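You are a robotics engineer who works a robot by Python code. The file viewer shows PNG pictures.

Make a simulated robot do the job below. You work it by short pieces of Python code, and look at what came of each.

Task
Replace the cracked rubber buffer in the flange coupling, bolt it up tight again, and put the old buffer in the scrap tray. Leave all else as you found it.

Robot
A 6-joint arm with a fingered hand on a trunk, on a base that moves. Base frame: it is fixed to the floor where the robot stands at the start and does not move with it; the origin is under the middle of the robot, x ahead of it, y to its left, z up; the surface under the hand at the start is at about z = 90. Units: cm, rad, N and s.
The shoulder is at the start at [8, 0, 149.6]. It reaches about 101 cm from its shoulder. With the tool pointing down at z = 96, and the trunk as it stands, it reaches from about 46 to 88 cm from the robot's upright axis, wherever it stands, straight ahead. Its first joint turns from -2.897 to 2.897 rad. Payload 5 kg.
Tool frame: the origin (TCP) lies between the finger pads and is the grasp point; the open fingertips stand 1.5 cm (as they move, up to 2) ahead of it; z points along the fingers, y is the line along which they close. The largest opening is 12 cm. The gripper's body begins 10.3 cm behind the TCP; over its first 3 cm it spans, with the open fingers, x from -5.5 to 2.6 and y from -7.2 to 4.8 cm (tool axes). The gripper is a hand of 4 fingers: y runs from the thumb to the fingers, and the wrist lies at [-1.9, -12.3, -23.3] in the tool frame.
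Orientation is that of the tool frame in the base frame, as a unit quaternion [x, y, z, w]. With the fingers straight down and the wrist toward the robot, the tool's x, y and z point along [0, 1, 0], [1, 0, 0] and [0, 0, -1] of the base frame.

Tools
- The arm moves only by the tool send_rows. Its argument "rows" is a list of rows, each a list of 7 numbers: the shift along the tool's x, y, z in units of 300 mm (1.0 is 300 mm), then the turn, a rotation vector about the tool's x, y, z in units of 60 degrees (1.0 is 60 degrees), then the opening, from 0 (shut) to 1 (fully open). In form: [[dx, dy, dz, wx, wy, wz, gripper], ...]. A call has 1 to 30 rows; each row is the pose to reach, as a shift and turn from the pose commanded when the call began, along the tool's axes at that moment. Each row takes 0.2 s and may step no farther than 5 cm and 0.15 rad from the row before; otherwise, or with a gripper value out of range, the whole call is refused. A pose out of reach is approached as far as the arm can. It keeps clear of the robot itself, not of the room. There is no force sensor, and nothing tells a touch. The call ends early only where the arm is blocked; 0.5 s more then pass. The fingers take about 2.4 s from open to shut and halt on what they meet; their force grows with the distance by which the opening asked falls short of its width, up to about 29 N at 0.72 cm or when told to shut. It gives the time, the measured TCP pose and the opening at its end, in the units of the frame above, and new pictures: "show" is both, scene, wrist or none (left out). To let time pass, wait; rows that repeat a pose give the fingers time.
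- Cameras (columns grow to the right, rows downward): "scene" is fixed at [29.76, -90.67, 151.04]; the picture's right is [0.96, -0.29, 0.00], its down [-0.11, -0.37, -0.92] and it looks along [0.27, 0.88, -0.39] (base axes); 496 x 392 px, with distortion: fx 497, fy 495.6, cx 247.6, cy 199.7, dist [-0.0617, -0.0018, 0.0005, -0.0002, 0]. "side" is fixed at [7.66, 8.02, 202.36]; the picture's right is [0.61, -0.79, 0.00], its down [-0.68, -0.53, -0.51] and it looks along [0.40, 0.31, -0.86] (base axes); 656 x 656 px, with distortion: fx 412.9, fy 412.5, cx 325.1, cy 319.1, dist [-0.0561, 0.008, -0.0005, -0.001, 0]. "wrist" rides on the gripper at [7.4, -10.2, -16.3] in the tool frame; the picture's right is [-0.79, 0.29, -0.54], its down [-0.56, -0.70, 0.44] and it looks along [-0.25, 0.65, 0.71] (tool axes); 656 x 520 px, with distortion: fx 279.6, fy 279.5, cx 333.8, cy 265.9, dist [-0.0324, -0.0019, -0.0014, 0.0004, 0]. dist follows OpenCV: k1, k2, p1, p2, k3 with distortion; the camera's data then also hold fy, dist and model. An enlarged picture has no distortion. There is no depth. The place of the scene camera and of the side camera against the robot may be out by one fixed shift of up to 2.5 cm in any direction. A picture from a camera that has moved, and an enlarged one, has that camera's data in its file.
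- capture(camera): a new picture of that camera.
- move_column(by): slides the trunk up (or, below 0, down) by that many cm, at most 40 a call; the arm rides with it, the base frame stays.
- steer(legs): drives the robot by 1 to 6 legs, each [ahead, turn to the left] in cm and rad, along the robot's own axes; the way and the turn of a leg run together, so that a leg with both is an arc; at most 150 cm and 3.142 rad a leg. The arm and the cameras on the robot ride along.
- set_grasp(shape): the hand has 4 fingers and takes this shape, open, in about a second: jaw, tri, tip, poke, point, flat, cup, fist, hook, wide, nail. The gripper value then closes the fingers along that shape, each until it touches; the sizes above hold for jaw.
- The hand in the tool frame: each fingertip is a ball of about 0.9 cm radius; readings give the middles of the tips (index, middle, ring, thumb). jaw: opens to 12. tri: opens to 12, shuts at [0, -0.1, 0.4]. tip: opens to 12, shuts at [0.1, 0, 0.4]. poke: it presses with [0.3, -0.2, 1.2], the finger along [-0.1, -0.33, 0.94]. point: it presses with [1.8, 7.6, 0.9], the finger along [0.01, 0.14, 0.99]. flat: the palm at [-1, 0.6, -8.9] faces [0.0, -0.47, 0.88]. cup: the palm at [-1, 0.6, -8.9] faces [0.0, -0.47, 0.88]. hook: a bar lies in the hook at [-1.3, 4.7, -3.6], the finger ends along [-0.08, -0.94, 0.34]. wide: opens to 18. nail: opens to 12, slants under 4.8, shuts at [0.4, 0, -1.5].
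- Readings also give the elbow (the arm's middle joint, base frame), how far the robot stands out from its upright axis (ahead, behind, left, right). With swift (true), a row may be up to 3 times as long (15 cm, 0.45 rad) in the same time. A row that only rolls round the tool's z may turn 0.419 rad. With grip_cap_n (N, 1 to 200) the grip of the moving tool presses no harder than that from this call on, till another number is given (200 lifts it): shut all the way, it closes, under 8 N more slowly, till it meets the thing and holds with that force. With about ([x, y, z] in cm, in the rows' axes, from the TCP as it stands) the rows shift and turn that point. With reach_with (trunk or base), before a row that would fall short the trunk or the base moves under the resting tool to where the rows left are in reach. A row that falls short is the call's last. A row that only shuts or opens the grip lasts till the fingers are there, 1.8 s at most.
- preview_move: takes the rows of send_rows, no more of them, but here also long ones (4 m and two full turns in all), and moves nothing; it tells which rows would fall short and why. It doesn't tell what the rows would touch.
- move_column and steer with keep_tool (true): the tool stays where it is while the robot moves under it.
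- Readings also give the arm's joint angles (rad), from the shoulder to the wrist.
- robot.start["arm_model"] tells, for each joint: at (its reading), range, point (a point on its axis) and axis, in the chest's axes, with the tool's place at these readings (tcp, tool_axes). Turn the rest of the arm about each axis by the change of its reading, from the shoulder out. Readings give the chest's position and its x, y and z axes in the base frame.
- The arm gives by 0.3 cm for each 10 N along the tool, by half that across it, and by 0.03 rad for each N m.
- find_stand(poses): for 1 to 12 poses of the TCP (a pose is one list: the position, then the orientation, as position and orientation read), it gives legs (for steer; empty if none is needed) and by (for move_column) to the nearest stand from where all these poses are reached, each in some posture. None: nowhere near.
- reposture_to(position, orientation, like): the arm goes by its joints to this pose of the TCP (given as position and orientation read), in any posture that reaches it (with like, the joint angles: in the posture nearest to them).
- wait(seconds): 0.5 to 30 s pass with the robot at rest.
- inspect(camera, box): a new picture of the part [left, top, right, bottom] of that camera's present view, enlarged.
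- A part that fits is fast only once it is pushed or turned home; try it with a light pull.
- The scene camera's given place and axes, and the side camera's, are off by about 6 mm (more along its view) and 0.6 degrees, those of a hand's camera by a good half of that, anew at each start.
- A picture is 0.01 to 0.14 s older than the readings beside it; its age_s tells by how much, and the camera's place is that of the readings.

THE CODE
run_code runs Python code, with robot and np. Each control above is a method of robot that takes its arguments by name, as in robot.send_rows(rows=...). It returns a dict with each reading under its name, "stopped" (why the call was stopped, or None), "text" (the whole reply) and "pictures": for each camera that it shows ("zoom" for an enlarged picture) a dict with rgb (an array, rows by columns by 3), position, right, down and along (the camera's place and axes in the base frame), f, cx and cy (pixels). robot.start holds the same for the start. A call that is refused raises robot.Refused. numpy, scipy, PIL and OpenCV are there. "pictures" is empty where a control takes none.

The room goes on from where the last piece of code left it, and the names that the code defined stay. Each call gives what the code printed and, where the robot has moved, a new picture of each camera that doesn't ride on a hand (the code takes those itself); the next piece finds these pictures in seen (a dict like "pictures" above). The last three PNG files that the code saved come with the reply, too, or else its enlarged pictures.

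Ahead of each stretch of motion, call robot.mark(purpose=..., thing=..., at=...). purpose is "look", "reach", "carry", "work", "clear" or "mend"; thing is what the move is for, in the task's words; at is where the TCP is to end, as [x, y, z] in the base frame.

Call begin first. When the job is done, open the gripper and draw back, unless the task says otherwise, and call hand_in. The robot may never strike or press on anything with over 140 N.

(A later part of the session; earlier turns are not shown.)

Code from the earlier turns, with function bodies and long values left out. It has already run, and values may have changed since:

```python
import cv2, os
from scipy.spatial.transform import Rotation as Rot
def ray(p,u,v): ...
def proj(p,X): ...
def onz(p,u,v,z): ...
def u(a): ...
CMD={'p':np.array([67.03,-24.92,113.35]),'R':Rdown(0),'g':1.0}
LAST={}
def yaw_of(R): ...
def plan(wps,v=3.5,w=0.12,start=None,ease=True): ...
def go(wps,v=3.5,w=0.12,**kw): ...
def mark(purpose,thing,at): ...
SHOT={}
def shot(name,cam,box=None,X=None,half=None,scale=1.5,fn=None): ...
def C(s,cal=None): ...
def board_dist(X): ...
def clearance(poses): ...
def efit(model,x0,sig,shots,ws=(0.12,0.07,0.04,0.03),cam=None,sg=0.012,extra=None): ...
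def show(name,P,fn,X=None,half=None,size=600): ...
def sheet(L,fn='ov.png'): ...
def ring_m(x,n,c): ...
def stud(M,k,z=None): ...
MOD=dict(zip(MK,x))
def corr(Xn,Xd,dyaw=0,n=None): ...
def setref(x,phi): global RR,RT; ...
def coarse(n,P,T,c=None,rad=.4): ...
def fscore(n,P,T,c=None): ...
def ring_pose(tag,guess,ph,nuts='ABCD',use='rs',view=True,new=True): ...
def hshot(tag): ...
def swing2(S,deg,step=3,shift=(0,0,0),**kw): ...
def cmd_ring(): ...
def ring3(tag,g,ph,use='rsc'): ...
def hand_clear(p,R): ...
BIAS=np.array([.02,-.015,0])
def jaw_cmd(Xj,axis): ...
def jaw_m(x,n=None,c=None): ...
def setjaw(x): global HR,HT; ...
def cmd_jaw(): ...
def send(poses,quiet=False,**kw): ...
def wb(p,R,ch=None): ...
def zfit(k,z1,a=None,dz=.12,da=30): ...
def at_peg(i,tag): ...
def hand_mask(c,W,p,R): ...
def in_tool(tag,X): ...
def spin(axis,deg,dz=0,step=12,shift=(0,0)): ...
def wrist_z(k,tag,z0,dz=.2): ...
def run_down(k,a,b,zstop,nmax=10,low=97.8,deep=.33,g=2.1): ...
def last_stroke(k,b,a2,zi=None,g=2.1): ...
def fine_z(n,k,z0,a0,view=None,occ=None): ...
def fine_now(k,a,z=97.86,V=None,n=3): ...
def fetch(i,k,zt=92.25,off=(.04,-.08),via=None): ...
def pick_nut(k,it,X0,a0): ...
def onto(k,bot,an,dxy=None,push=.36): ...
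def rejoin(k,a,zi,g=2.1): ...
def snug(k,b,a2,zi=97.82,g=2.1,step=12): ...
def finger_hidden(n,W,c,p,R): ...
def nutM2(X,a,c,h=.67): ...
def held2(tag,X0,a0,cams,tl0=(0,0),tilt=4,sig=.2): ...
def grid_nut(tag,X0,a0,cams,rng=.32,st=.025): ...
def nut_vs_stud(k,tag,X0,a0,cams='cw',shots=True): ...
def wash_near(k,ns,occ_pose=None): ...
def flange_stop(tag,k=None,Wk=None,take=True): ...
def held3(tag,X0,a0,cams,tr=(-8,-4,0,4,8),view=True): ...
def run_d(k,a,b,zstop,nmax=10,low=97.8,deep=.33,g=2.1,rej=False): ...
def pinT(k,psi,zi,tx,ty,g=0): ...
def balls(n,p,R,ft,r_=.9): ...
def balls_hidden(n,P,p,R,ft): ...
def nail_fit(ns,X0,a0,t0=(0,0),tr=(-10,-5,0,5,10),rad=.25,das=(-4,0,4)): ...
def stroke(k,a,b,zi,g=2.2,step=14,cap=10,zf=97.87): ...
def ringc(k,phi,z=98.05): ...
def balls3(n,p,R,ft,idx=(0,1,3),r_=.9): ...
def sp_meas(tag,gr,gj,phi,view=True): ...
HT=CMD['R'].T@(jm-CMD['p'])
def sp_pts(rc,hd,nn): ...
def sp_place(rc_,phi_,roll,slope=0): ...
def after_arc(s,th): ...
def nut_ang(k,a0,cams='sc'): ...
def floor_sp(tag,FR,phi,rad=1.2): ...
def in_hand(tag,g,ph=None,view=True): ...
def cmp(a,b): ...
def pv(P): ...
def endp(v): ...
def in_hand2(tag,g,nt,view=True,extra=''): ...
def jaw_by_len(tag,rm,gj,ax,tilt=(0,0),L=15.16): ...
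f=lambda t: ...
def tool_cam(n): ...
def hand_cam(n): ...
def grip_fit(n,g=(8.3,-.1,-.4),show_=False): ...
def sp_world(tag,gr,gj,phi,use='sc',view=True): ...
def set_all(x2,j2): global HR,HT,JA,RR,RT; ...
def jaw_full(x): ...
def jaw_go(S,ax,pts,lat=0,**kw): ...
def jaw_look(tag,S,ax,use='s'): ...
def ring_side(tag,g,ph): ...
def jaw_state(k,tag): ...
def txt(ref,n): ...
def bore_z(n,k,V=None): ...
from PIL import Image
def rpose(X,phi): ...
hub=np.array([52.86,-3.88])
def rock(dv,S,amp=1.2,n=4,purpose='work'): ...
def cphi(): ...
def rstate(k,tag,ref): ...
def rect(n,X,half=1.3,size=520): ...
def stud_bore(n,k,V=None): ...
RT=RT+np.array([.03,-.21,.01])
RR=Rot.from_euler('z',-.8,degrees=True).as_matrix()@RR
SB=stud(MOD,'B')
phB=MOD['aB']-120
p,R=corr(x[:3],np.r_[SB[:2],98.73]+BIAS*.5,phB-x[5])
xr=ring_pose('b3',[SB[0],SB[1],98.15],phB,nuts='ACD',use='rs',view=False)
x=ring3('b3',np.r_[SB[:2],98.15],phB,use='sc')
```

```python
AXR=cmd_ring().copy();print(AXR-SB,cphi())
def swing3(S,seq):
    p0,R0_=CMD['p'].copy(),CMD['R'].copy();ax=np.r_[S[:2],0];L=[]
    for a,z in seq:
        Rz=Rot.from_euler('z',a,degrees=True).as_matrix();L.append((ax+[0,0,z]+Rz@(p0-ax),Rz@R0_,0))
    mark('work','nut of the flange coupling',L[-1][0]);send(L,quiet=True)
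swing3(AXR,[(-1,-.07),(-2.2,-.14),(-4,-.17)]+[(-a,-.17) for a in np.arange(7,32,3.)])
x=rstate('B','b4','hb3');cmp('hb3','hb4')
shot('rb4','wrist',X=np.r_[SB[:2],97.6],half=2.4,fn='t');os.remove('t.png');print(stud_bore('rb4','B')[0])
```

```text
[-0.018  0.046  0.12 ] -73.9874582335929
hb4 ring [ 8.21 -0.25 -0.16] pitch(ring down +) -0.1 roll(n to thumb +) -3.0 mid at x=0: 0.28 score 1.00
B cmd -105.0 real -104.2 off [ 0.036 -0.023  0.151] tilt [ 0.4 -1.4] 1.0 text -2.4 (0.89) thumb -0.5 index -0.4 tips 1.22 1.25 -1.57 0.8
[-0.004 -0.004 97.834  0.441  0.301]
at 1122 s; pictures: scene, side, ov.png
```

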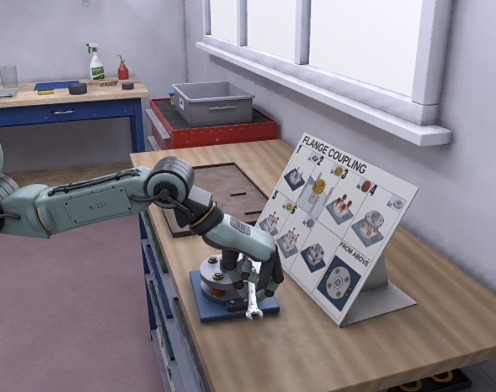

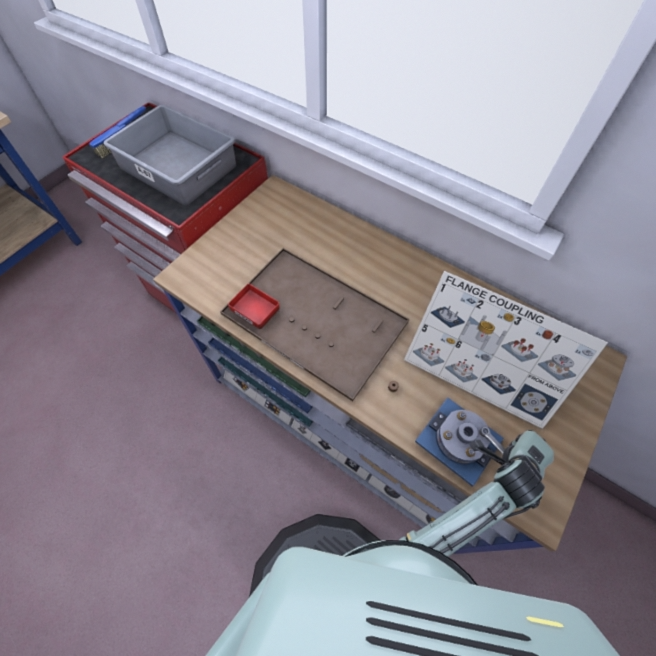

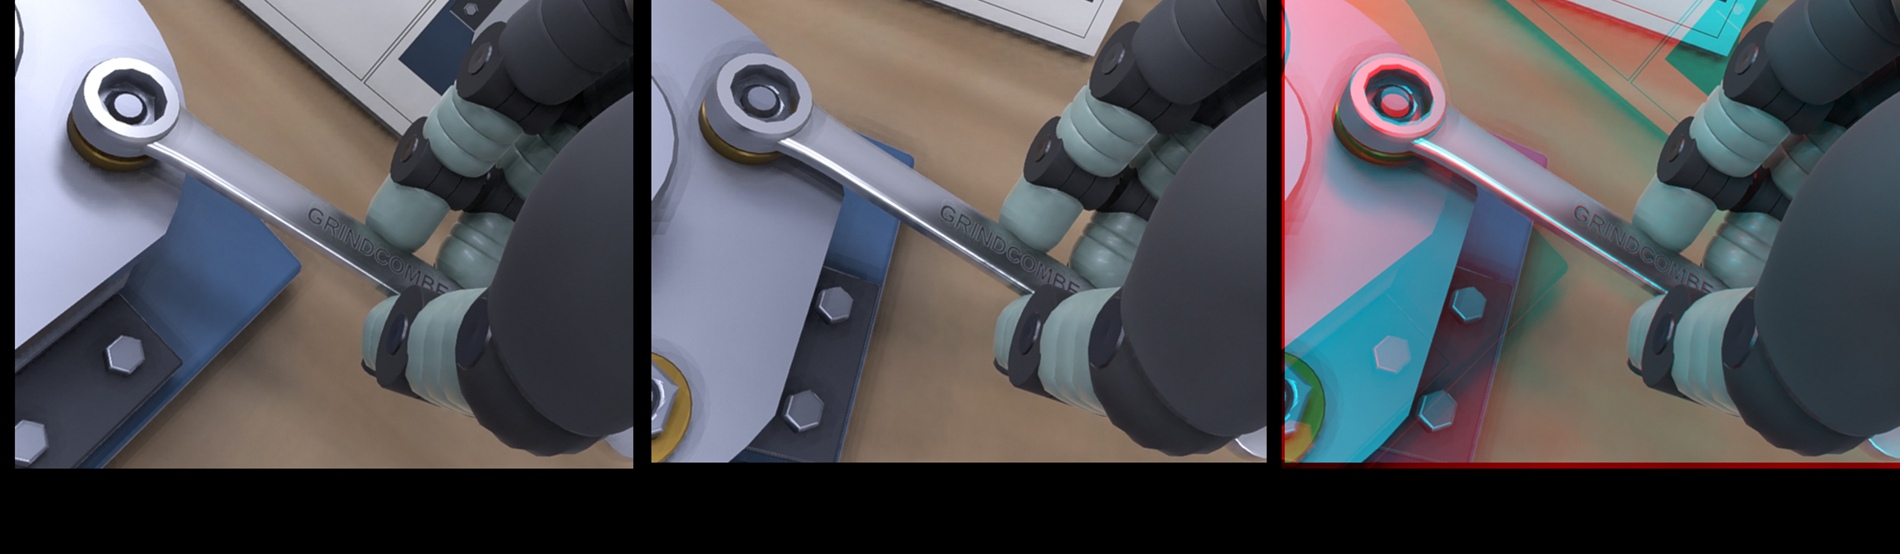

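```python
swing2(AXR,-20,step=2.5,quiet=True)
x=rstate('B','b5','hb3');cmp('hb3','hb5')
shot('rb5','wrist',X=np.r_[SB[:2],97.6],half=2.4,fn='t');os.remove('t.png');print(stud_bore('rb5','B')[0])
```

```text
hb5 ring [ 8.24 -0.27 -0.18] pitch(ring down +) 0.0 roll(n to thumb +) -3.3 mid at x=0: 0.24 score 0.99
B cmd -125.0 real -124.6 off [ 0.03  -0.016  0.151] tilt [ 0.2 -0.5] 1.0 text -4.1 (0.88) thumb -3.6 index -4.5 tips 1.2 1.44 -1.46 0.79
[ 0.008 -0.009 97.828  0.44   0.301]
at 1124 s; pictures: scene, side, ov.png
```

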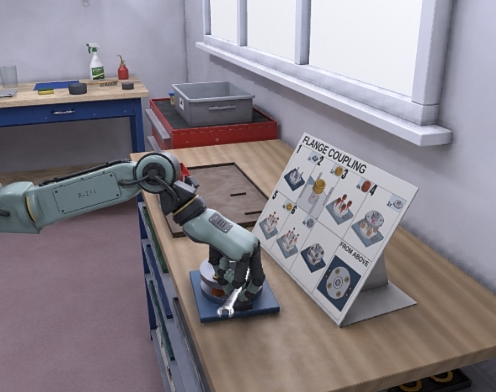

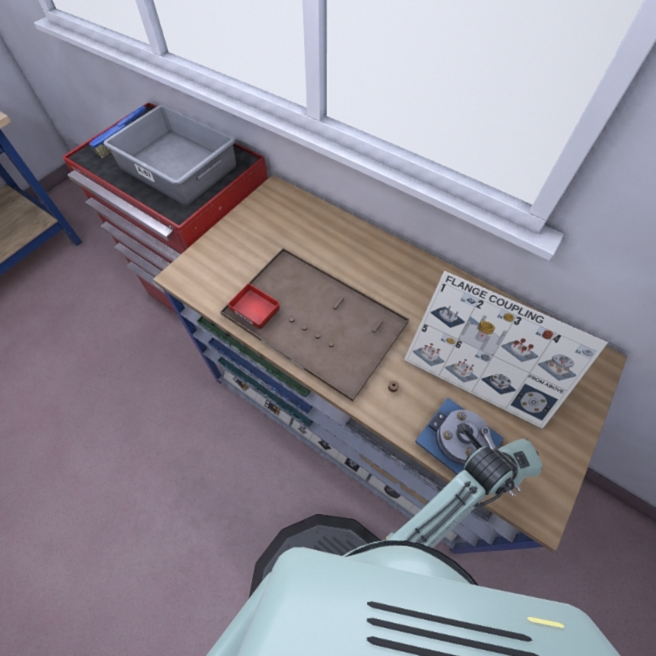

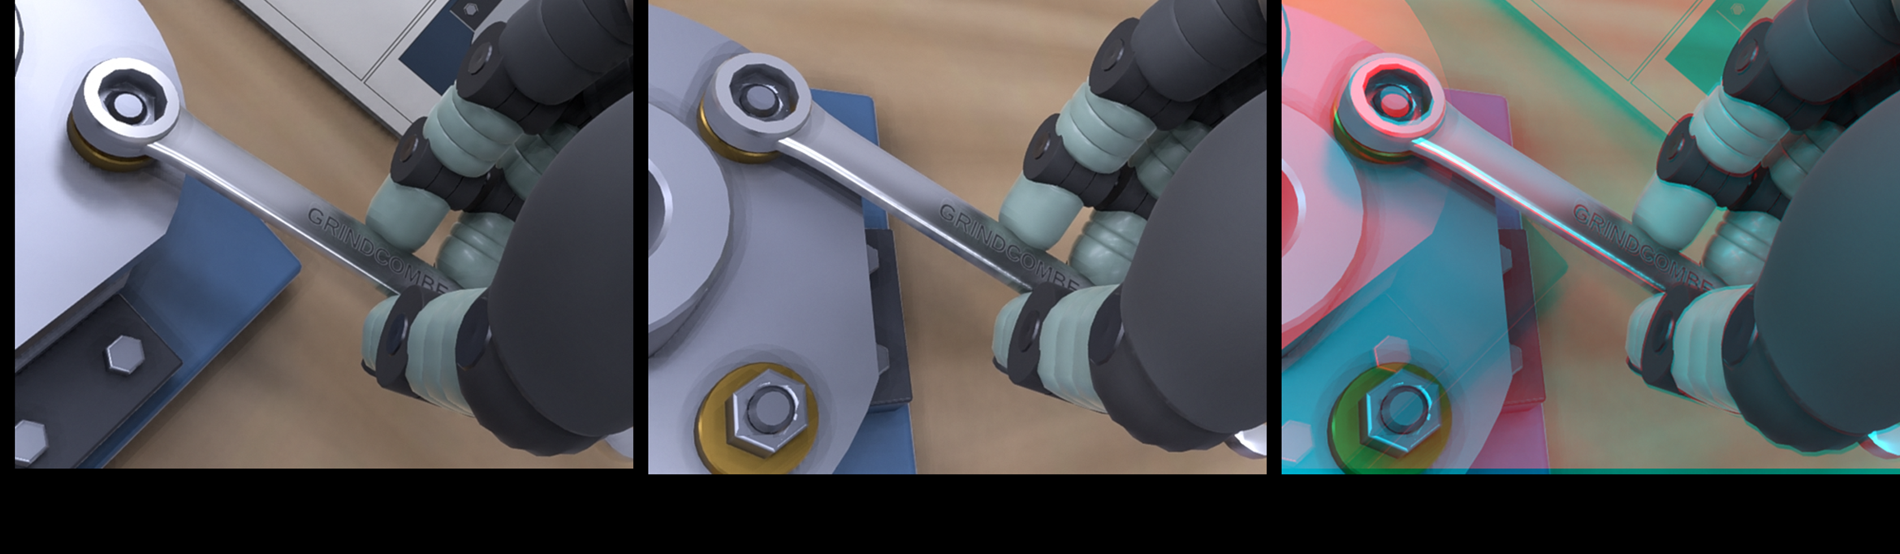

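```python
def back_and_up(S,back,dv,ups=(.12,.26,.42),amp=1.0):
    p0,R0_=CMD['p'].copy(),CMD['R'].copy();ax=np.r_[S[:2],0];L=[]
    seq=[(back*.4,0,.3),(back*.8,0,.7),(back+amp*.5,0.03,1)]+[(back+(0 if i==len(ups)-1 else amp*(-1)**(i+1)),z,1) for i,z in enumerate(ups)]
    for a,z,f in seq:
        Rz=Rot.from_euler('z',a,degrees=True).as_matrix();L.append((ax+[0,0,z]+f*np.array(dv)+Rz@(p0-ax),Rz@R0_,0))
    mark('clear','spanner',L[-1][0]);send(L,quiet=True)
dv=CMD['R']@np.array([.05,0,0]);dv[2]=0
back_and_up(AXR,5.5,dv,ups=(.18,.36,.55))
hshot('b6');grip_fit('hb6',g=(8.15,-.2,0));r=LAST['r'];print(txt('hb1','hb6'),r['fingertips'],r['grip_width']);cmp('hb5','hb6')
print(cmd_ring())
```

```text
hb6 ring [ 8.17 -0.43 -0.4 ] pitch(ring down +) -1.7 roll(n to thumb +) -0.6 mid at x=0: 0.26 score 0.98
text 0.2 (0.76) thumb -0.2 index -2.7 [[1.03, 1.21, 0.43], [-1.11, 1.32, 0.5], [-3.36, -0.46, -7.75], [-0.05, -1.62, 0.37]] 0.74
[56.029 -7.338 98.449]
at 1125 s; pictures: scene, side, ov.png
```

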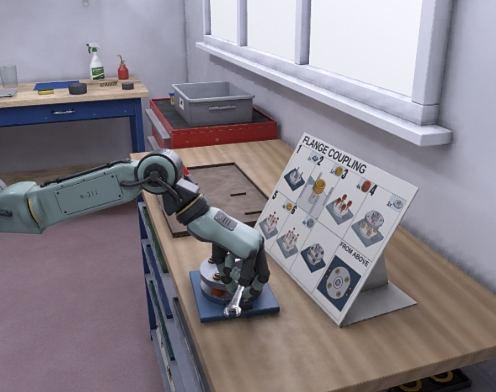

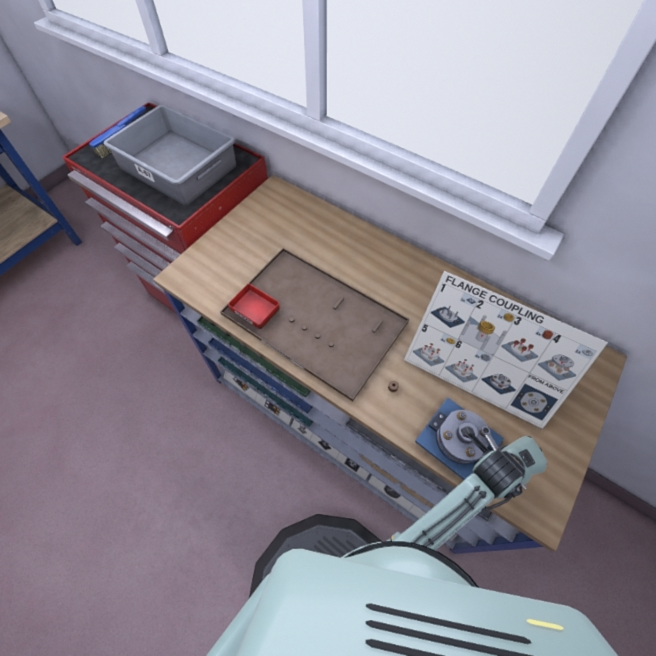

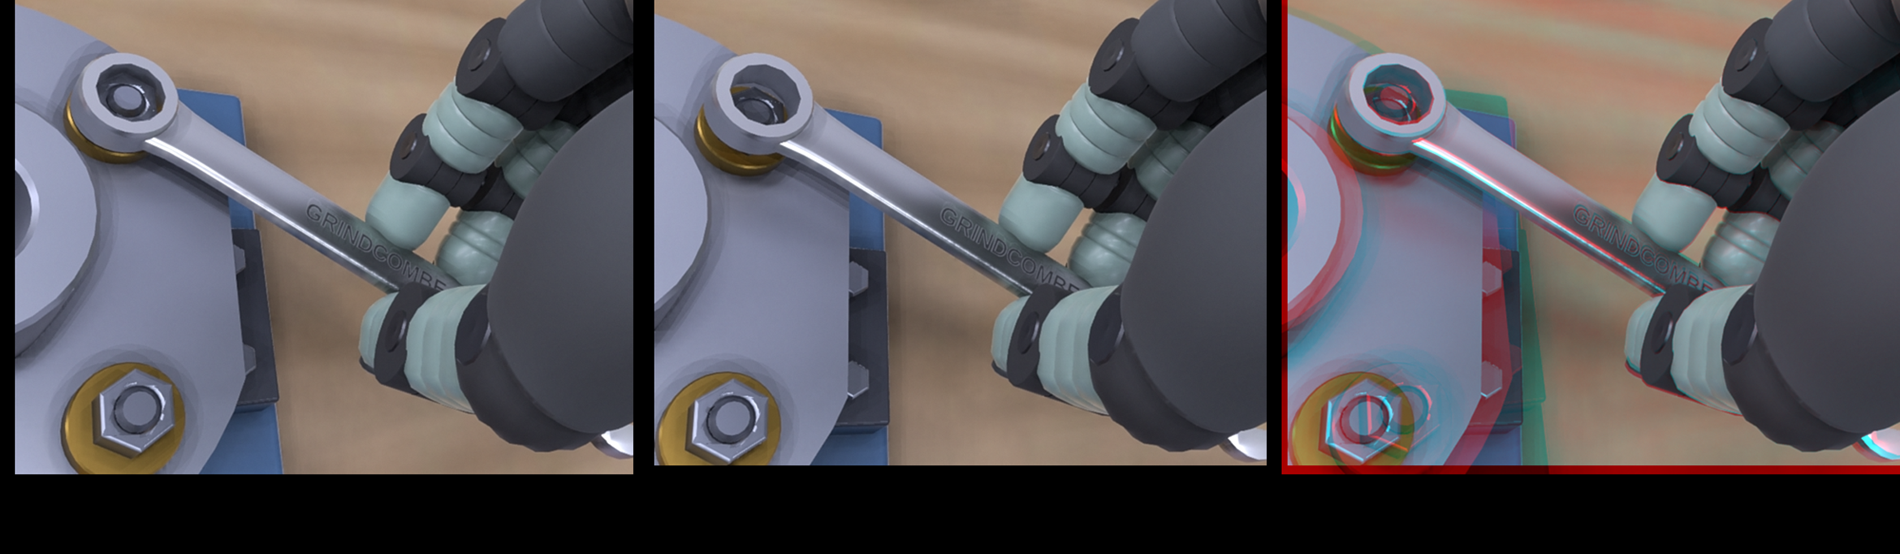

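```python
gr=CMD['p']+CMD['R']@np.array([8.2,-.45,-.4]);gj=CMD['p']+CMD['R']@np.array([-6.95,.1,.46]);ph=np.degrees(np.arctan2(*(gj-gr)[1::-1]));print(gr,gj,ph)
x2,j2=sp_world('b7',gr,gj,ph,use='s')
print('tool: ring',CMD['R'].T@(x2[:3]-CMD['p']),'jaw',CMD['R'].T@(j2[:3]-CMD['p']))
print('old',RT,HT)
```

```text
[55.862 -7.238 99.024] [ 48.647 -20.557  97.969] -118.4450302052985
ring [55.873 -7.347 98.925 -2.954 -1.129 61.243] [0.93]
jaw [  48.667  -20.639   97.398   -3.691   -1.058 -103.376] 0.96 handle dir -118.5
tool: ring [ 8.11  -0.39  -0.299] jaw [-7.019  0.13   1.032]
old [ 8.191 -0.285  0.184] [-6.911 -0.02   0.13 ]
at 1125 s; pictures: ov.png
```

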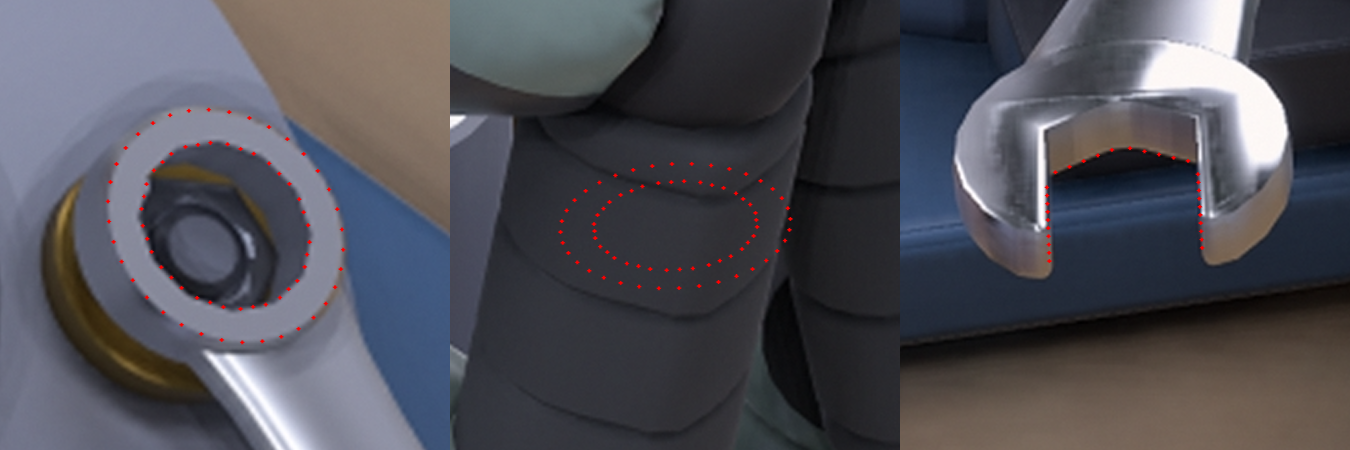

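```python
def jaw_by_len2(tag,rm,gj,ax,tilt=(0,0),L=15.16,rad=.2):
    x=np.r_[gj,tilt,ax];d,sc=coarse(tag,*jaw_m(x),rad=rad);x[:3]+=d
    x,_=efit(jaw_m,x,[.1,.1,.1,1,1,3],[tag],ws=(.06,.04,.03));c=C(tag);o_,d_=ray(c,*proj(c,x[:3])[0]);b=d_@(o_-rm);sq=np.sqrt(b*b-((o_-rm)@(o_-rm)-L**2))
    Y=min([o_+(-b+s*sq)*d_ for s in(-1,1)],key=lambda v:np.linalg.norm(v-gj));x[:3]=Y;print('jaw',x.round(3),fscore(tag,*jaw_m(x)),'handle dir %.1f'%np.degrees(np.arctan2(*(Y-rm)[1::-1])));return x
j2=jaw_by_len2('cjb7',x2[:3]-[0,0,.42],np.array([48.66,-20.62,97.92]),-104,tilt=x2[3:5])
Image.fromarray(show('cjb7',jaw_m(j2)[0],None,X=j2[:3],half=2,size=600)).save('ov.png')
set_all(x2,j2);JA=14.3
print(RR)
SD=stud(MOD,'D');axD=MOD['aD']-120
def jp(X,ax): return jaw_cmd(np.array(X,float),ax)
pD,RD_=jp(np.r_[SD[:2],97.72]-1.8*u(axD),axD);print(pD,yaw_of(RD_),RD_[:,2])
for a in(axD,-80,-100,-108):
    p_,R_=jp(np.r_[SD[:2],97.56],a);tips=[p_+R_@np.array(v) for v in((-1.15,1.28,.5),(-1.15,2.4,-.25),(-1.15,3.6,-1),(0,-1.55,.45))]
    print(a,p_.round(1),wb(p_,R_),hand_clear(p_,R_),round(board_dist(p_+R_@RT),1),[round(float(np.hypot(max(0,np.linalg.norm(t[:2]-[52.9,-3.9])-6.5),max(0,t[2]-96.7))-.95),2) for t in tips])
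```

```text
jaw [  48.651  -20.664   97.929   -3.546   -1.14  -103.492] 0.86 handle dir -118.5
RT [ 8.11  -0.39  -0.299] HT [-7.041  0.156  0.501] tool z when level [ 0.025  0.015 -1.   ]
[[-0.999  0.037  0.025]
 [ 0.038  0.999  0.015]
 [-0.025  0.016 -1.   ]]
[47.033  7.982 98.046] 13.825894284083057 [ 0.022 -0.02  -1.   ]
-59.72993480473218 [47.9  6.4 97.9] -1.197 13.63 20.7 [2.73, 2.92, 3.36, 4.46]
-80 [50.4  6.6 97.9] -1.239 11.58 15.9 [1.98, 2.09, 2.48, 4.04]
-100 [52.8  6.  97.9] -1.383 9.97 11.6 [1.0, 1.14, 1.64, 3.3]
-108 [53.6  5.5 97.9] -1.452 9.67 10.1 [0.56, 0.81, 1.41, 2.92]
at 1125 s; pictures: ov.png
```

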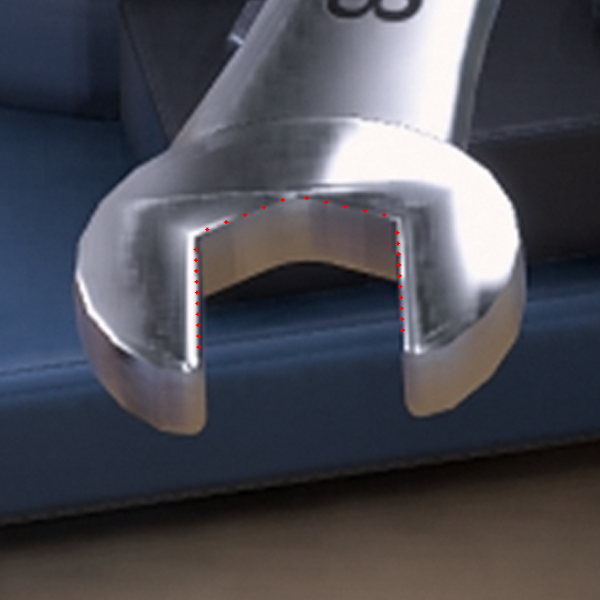

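```python
Jh=np.r_[SD[:2],97.78]-1.9*u(axD)
W=[(*jp((48.9,-20.0,100.0),-102),None),(*jp((49.0,-16.5,101.3),-95),None),(*jp((49.0,-8,101.5),-78),None),(*jp((48.8,0.2,100.6),-62),None),(*jp((Jh[0]-.05,Jh[1]+.1,99.0),axD),None),(*jp(Jh,axD),None)]
P=plan(W,v=[1.0,1.8,2.4,2.2,1.0,.5],w=.07)
clearance(P[::2]);print(pv(P),len(P))
for p,R,g in P:
    pts=np.array([p+R@(RT+s*(HT-RT)+[0,0,.85 if s==0 else .3]) for s in np.linspace(0,1,12)]+[p+R@np.array([x,y,1.5]) for x in(-2,1) for y in(-1.5,1.5,3)])
    d=np.linalg.norm(pts[:,:2]-hub,axis=1);m=d<3.9
    print(p.round(1),round(yaw_of(R)),'over hub clr',(pts[m,2].min()-99.27).round(2) if m.any() else None)
```

```text
clear wrist/hand/cam [33.242 11.589 26.963] ik err 0.0 q end [-0.137 -0.233  0.     2.093  0.048 -1.2   -0.115]
every row is in reach 18
[ 52.1 -14.5  99. ] -31 over hub clr None
[ 52.1 -14.1  99.8] -29 over hub clr None
[ 52.1 -13.3 100.6] -28 over hub clr 0.59
[ 51.8 -11.6 101.3] -24 over hub clr 1.3
[ 51.4  -9.5 101.6] -21 over hub clr 1.62
[ 50.9  -7.5 101.7] -17 over hub clr 0.91
[ 50.4  -5.2 101.8] -13 over hub clr 0.96
[ 49.9  -3.  101.8] -8 over hub clr 1.05
[ 49.3  -0.8 101.8] -4 over hub clr 1.08
[ 48.7   1.6 101.7] 1 over hub clr 1.07
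[ 48.1   4.  101.5] 5 over hub clr None
[ 47.5   6.1 101.2] 10 over hub clr None
[ 47.2   7.3 100.8] 12 over hub clr None
[47.   8.  99.9] 13 over hub clr None
[46.9  8.2 99.1] 14 over hub clr None
[46.9  8.2 98.5] 14 over hub clr None
[47.   8.1 98.2] 14 over hub clr None
[47.   8.1 98.1] 14 over hub clr None
at 1125 s; pictures: scene, side
```

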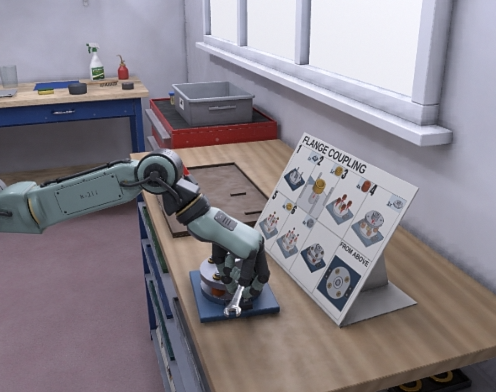

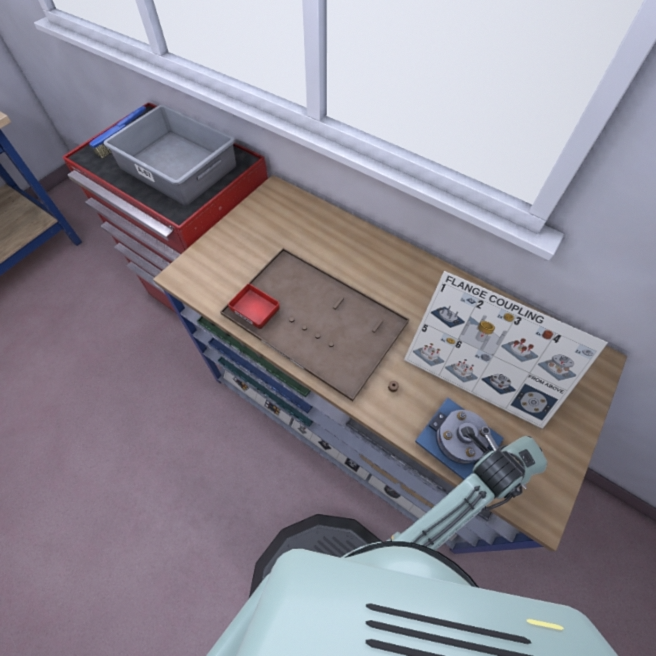

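```python
Jh=np.r_[SD[:2],98.1]-1.9*u(axD)
W=[(*jp((48.8,-20.2,100.2),-102),None),(*jp((49.0,-16.5,101.4),-95),None),(*jp((49.0,-8,101.6),-78),None),(*jp((48.8,0.2,100.6),-62),None),(*jp((Jh[0]-.05,Jh[1]+.1,99.1),axD),None),(*jp(Jh,axD),None)]
P=plan(W,v=[1.0,1.8,2.2,2.0,1.0,.5],w=.07)
mark('reach','nut of the flange coupling',P[-1][0]);send(P,quiet=True)
hshot('d0');grip_fit('hd0',g=(8.15,-.4,-.4))
x2,j2=sp_world('d0',cmd_ring(),cmd_jaw(),axD-JA,use='sc')
d=j2[:3]-SD;print('along %.3f lat %.3f z %.2f'%(d@u(axD),d@u(axD+90),j2[2]),(j2[:3]-cmd_jaw()).round(3),(x2[:3]-cmd_ring()).round(3))
```

```text
hd0 ring [ 8.2  -0.28 -0.2 ] pitch(ring down +) -0.3 roll(n to thumb +) -1.8 mid at x=0: 0.26 score 1.00
ring [ 44.33   15.876  98.611  -0.793   3.265 104.402] [0.65, 0.24]
jaw [ 48.614   1.334  98.278  -1.88    3.369 -60.861] 0.7 handle dir -73.6
along -2.069 lat -0.144 z 98.28 [-0.21   0.074  0.178] [-0.333  0.021  0.092]
at 1129 s; pictures: scene, side, ov.png
```

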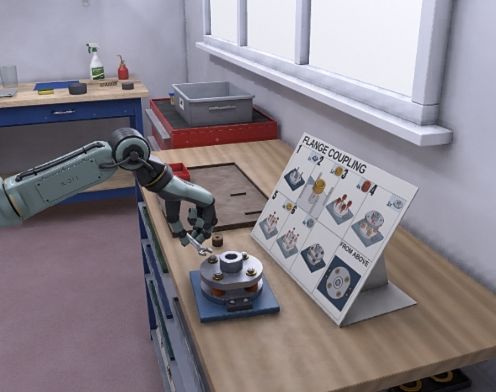

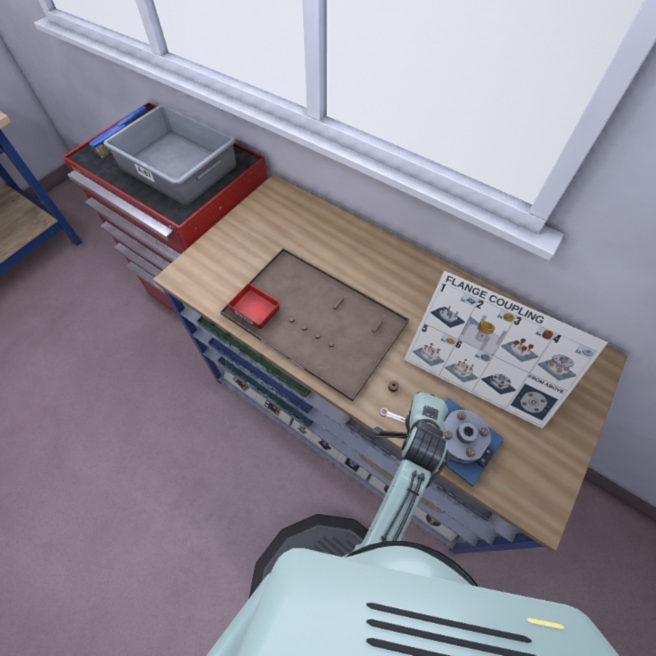

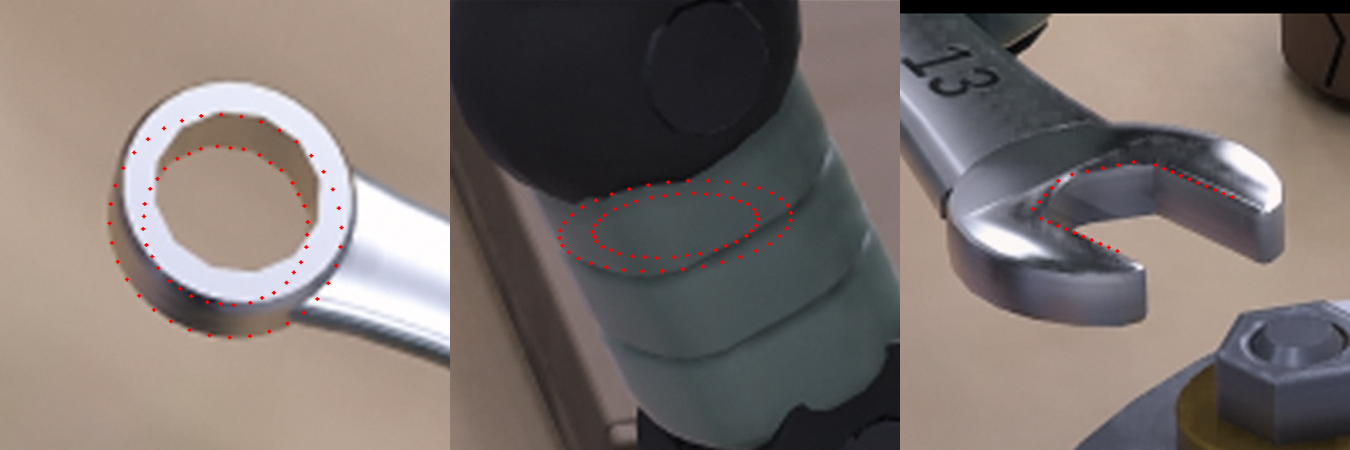

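```python
def sp2(tag,dzr=0,gj=None,ax=None,view=True,rad=.2):
    g=cmd_ring()+[0,0,dzr];ph=np.degrees(np.arctan2(*(cmd_jaw()-g)[1::-1]));gj=cmd_jaw() if gj is None else gj
    shot('s'+tag,'side',X=g,half=4,fn='t');shot('cj'+tag,'scene',X=gj,half=4,fn='t');os.remove('t.png');best=None
    x=np.r_[g,0,0,ph+180,.746,1.023];d,sc=coarse('s'+tag,*ring_m(x,0,0),rad=.2);c=C('s'+tag);x[:3]=onz(c,*proj(c,g+d)[0],g[2])
    x,_=efit(ring_m,x,[.1,.1,.002,2,2,6,.0005,.0005],['s'+tag],ws=(.08,.04,.03));print('ring',x[:6].round(3),fscore('s'+tag,*ring_m(x,0,0)),'vs cmd',(x[:3]-g).round(3))
    j=jaw_by_len2('cj'+tag,x[:3]-[0,0,.42],gj,ph+14.3,tilt=x[3:5],rad=rad);print('jaw vs cmd',(j[:3]-cmd_jaw()).round(3))
    if view: sheet([show('s'+tag,ring_m(x,0,0)[0],None,X=x[:3],half=2,size=600),show('cj'+tag,jaw_m(j)[0],None,X=j[:3]+.6*u(ph+14.3),half=2.4,size=600)])
    return x,j
x2,j2=sp2('d1',dzr=-.18,gj=cmd_jaw()+[-.1,0,.2])
d=j2[:3]-SD;print('along %.3f lat %.3f z %.2f'%(d@u(axD),d@u(axD+90),j2[2]))
```

```text
ring [ 44.746  15.982  98.339   1.554   1.089 105.067] 1.0 vs cmd [ 0.083  0.128 -0.   ]
jaw [ 48.69    1.347  98.234  -0.74    0.559 -59.718] 0.76 handle dir -74.9
jaw vs cmd [-0.134  0.087  0.134]
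along -2.043 lat -0.072 z 98.23
at 1129 s; pictures: ov.png
```

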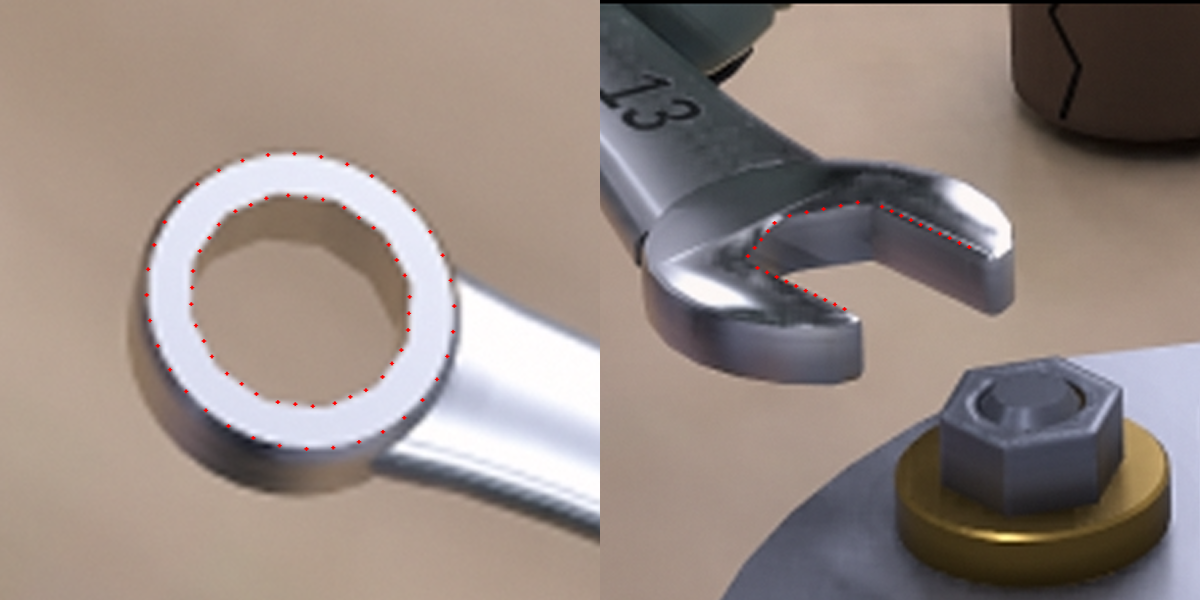

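```python
set_all(np.r_[x2[:3],0.7,0.5,x2[5]],j2);JA=14.5
print('cmd axis now',np.degrees(np.arctan2(*(cmd_jaw()-cmd_ring())[1::-1]))+JA)
jaw_go(SD,axD,[(-1.85,98.0),(-1.62,97.75),(-1.45,97.62),(-1.3,97.58)],quiet=True)
hshot('d2');grip_fit('hd2',g=(8.2,-.3,-.2));print(txt('hd0','hd2'))
x2,j2=sp2('d2')
d=j2[:3]-SD;print('along %.3f lat %.3f z %.2f'%(d@u(axD),d@u(axD+90),j2[2]))
```

```text
RT [ 8.219 -0.282 -0.119] HT [-6.927  0.049  0.363] tool z when level [ 0.004  0.03  -1.   ]
cmd axis now -60.418294780344354
hd2 ring [ 8.19 -0.31 -0.17] pitch(ring down +) 0.1 roll(n to thumb +) -1.8 mid at x=0: 0.24 score 1.00
text 1.1 (0.95) thumb 0.3 index 0.9
ring [ 44.86   15.278  98.      1.198   0.351 106.082] 0.99 vs cmd [-0.142 -0.043 -0.   ]
jaw [ 49.049   0.709  97.622  -1.063   0.385 -58.842] 0.81 handle dir -74.0
jaw vs cmd [-0.077 -0.033  0.042]
along -1.310 lat -0.083 z 97.62
at 1130 s; pictures: scene, side, ov.png
```

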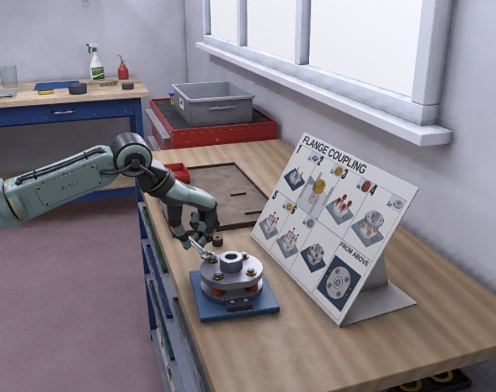

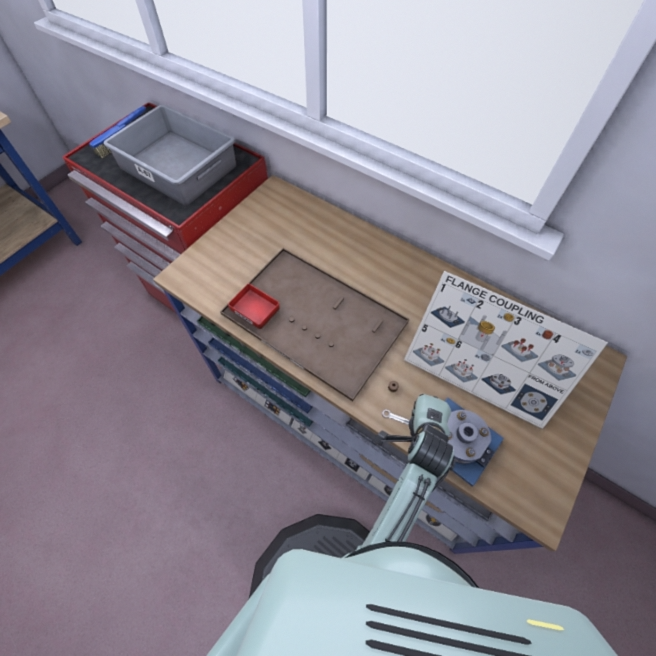

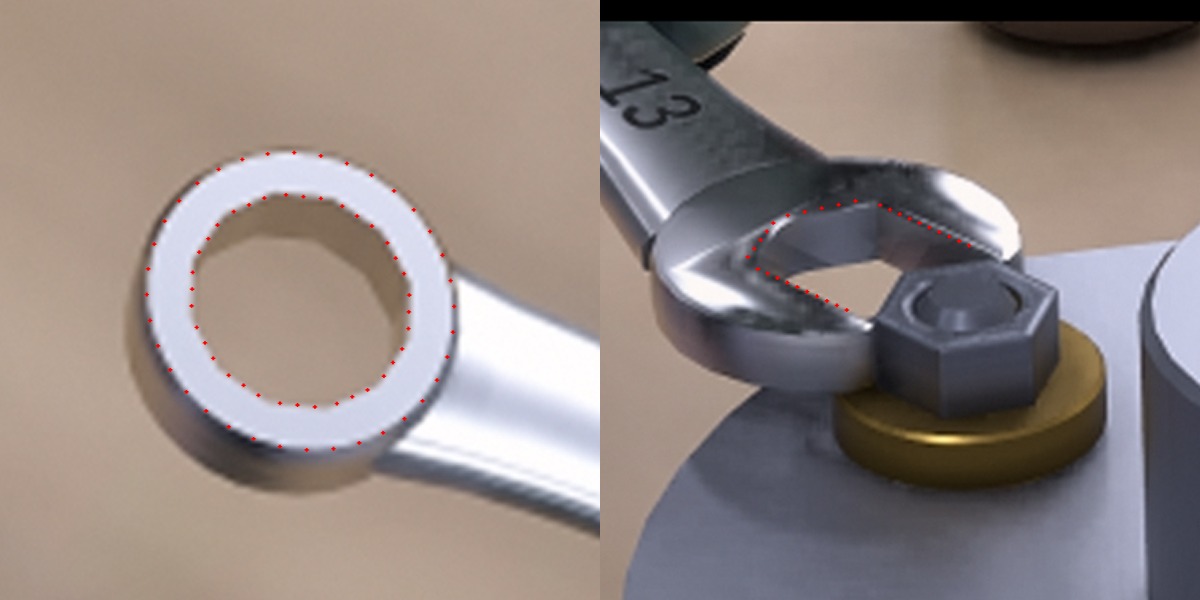

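```python
setjaw(np.r_[j2[:5],-59.5]);JA=14.5
jaw_go(SD,axD,[(-1.29,97.60),(-1.22,97.59),(-1.12,97.58),(-1.02,97.58)],quiet=True)
hshot('d3');grip_fit('hd3',g=(8.2,-.3,-.2));print(txt('hd2','hd3'))
x2,j2=sp2('d3')
d=j2[:3]-SD;print('along %.3f lat %.3f z %.2f'%(d@u(axD),d@u(axD+90),j2[2]))
```

```text
hd3 ring [ 8.2  -0.12 -0.16] pitch(ring down +) -0.2 roll(n to thumb +) -1.7 mid at x=0: 0.29 score 1.00
text -3.5 (0.91) thumb 0.0 index -0.4
ring [ 45.369  15.186  97.958   1.115   0.262 105.033] 1.0 vs cmd [ 0.089  0.057 -0.   ]
jaw [ 49.265   0.535  97.596  -1.106  -0.829 -59.7  ] 0.89 handle dir -75.1
jaw vs cmd [-0.002  0.035  0.016]
along -1.051 lat 0.016 z 97.60
at 1131 s; pictures: scene, side, ov.png
```

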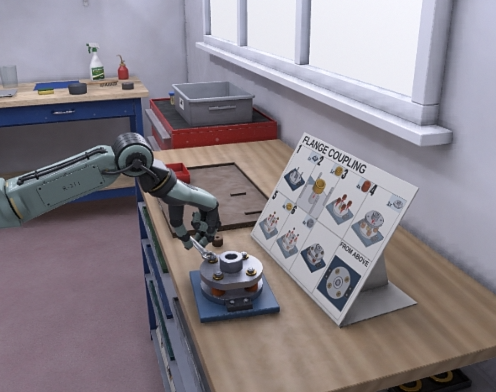

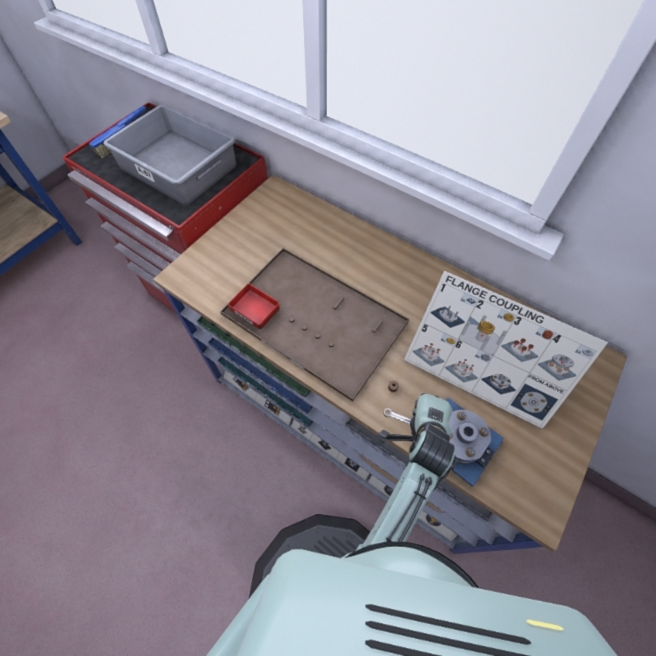

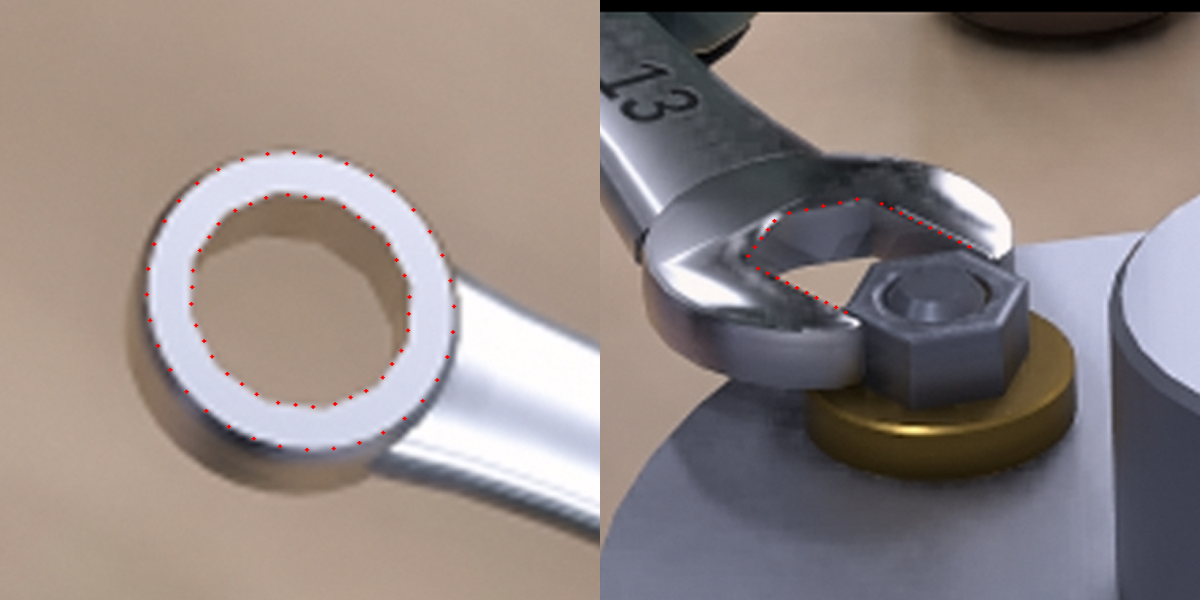

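```python
L=[(*jaw_cmd(np.r_[SD[:2],97.57]+d*u(axD)+la*u(axD+90),axD),0) for d,la in((-.9,-.06),(-.72,-.09),(-.52,-.1),(-.33,-.1),(-.18,-.1),(-.1,-.1))]
mark('work','nut of the flange coupling',L[-1][0]);send(L,quiet=True)
hshot('d4');grip_fit('hd4',g=(8.2,-.3,-.2));print(txt('hd2','hd4'))
x2,j2=sp2('d4')
d=j2[:3]-SD;print('along %.3f lat %.3f z %.2f'%(d@u(axD),d@u(axD+90),j2[2]))
```

```text
hd4 ring [ 8.19 -0.29 -0.15] pitch(ring down +) 0.1 roll(n to thumb +) -1.8 mid at x=0: 0.26 score 1.00
text 0.1 (0.98) thumb 0.1 index 0.0
ring [ 45.622  14.333  97.948   1.425   0.261 105.448] 1.0 vs cmd [-0.035  0.049 -0.   ]
jaw [ 49.896  -0.212  97.45    0.474  -0.6   -61.836] 0.89 handle dir -73.6
jaw vs cmd [ 0.251  0.132 -0.12 ]
along -0.088 lat 0.184 z 97.45
at 1133 s; pictures: scene, side, ov.png
```

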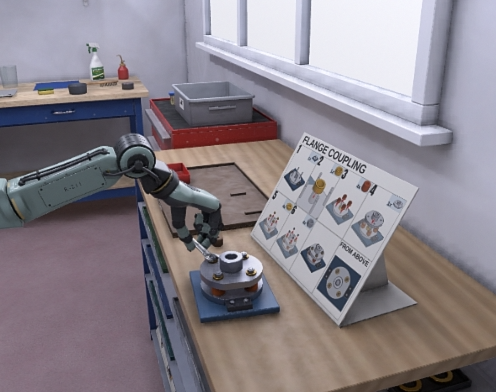

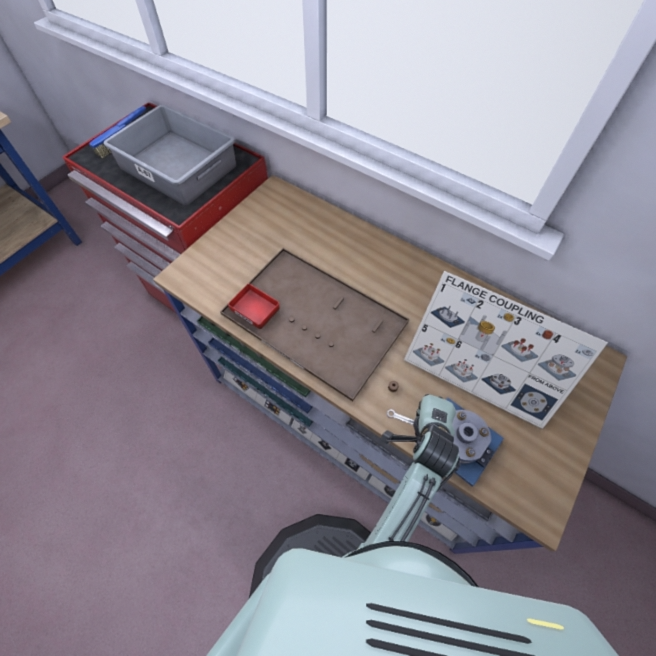

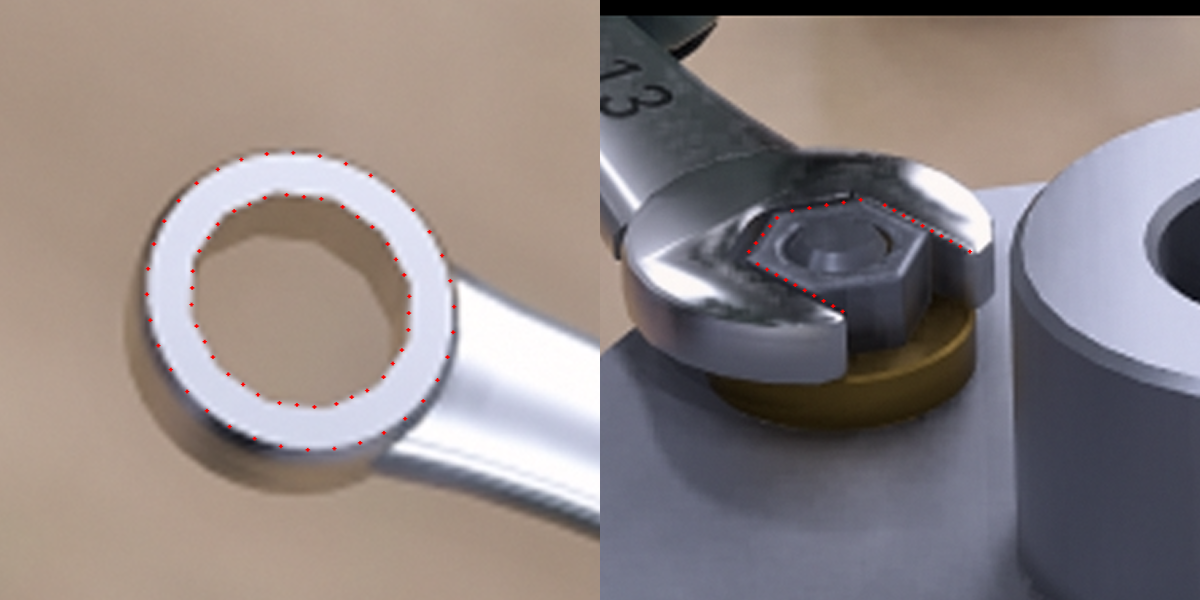

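```python
AXJ=cmd_jaw()+.1*u(axD)
swing2(AXJ,-30,step=3,quiet=True)
def dstate(tag):
    hshot(tag);grip_fit('h'+tag,g=(8.2,-.3,-.2));r=LAST['r'];print(txt('hd4','h'+tag),r['fingertips'],r['grip_width'])
    g=cmd_ring();ph=np.degrees(np.arctan2(*(cmd_jaw()-g)[1::-1]));x,sc=ring_side(tag,g,ph+180);a=np.degrees(np.arctan2(*(SD-x[:3])[1::-1]));ac=np.degrees(np.arctan2(*(SD-g)[1::-1]))
    print('cmd %.2f real %.2f lag %.2f score %.2f len %.2f'%(ac,a,a-ac,sc,np.linalg.norm((SD-x[:3])[:2])))
    res,v=zfit('D',97.82,dz=.03);print(res)
    Xv=np.r_[SD[:2],97.6];shot('cv'+tag,'scene',X=Xv+[0,2,0],half=7,fn='t');os.remove('t.png')
    sheet([rect('cv'+tag,Xv,half=2.2,size=700),rect('cv'+tag,Xv+[1,3,0],half=6,size=700)])
dstate('d5')
```

```text
hd5 ring [ 8.23 -0.26 -0.25] pitch(ring down +) -0.5 roll(n to thumb +) -2.0 mid at x=0: 0.23 score 1.00
text -2.0 (0.64) thumb 1.7 index 0.4 [[1.14, 1.17, 0.53], [-1.08, 1.34, 0.46], [-3.36, -0.46, -7.75], [0.08, -1.58, 0.42]] 0.85
cmd -104.39 real -104.53 lag -0.14 score 1.00 len 15.18
(97.805, 31.5, 0.6)
at 1135 s; pictures: scene, side, ov.png
```

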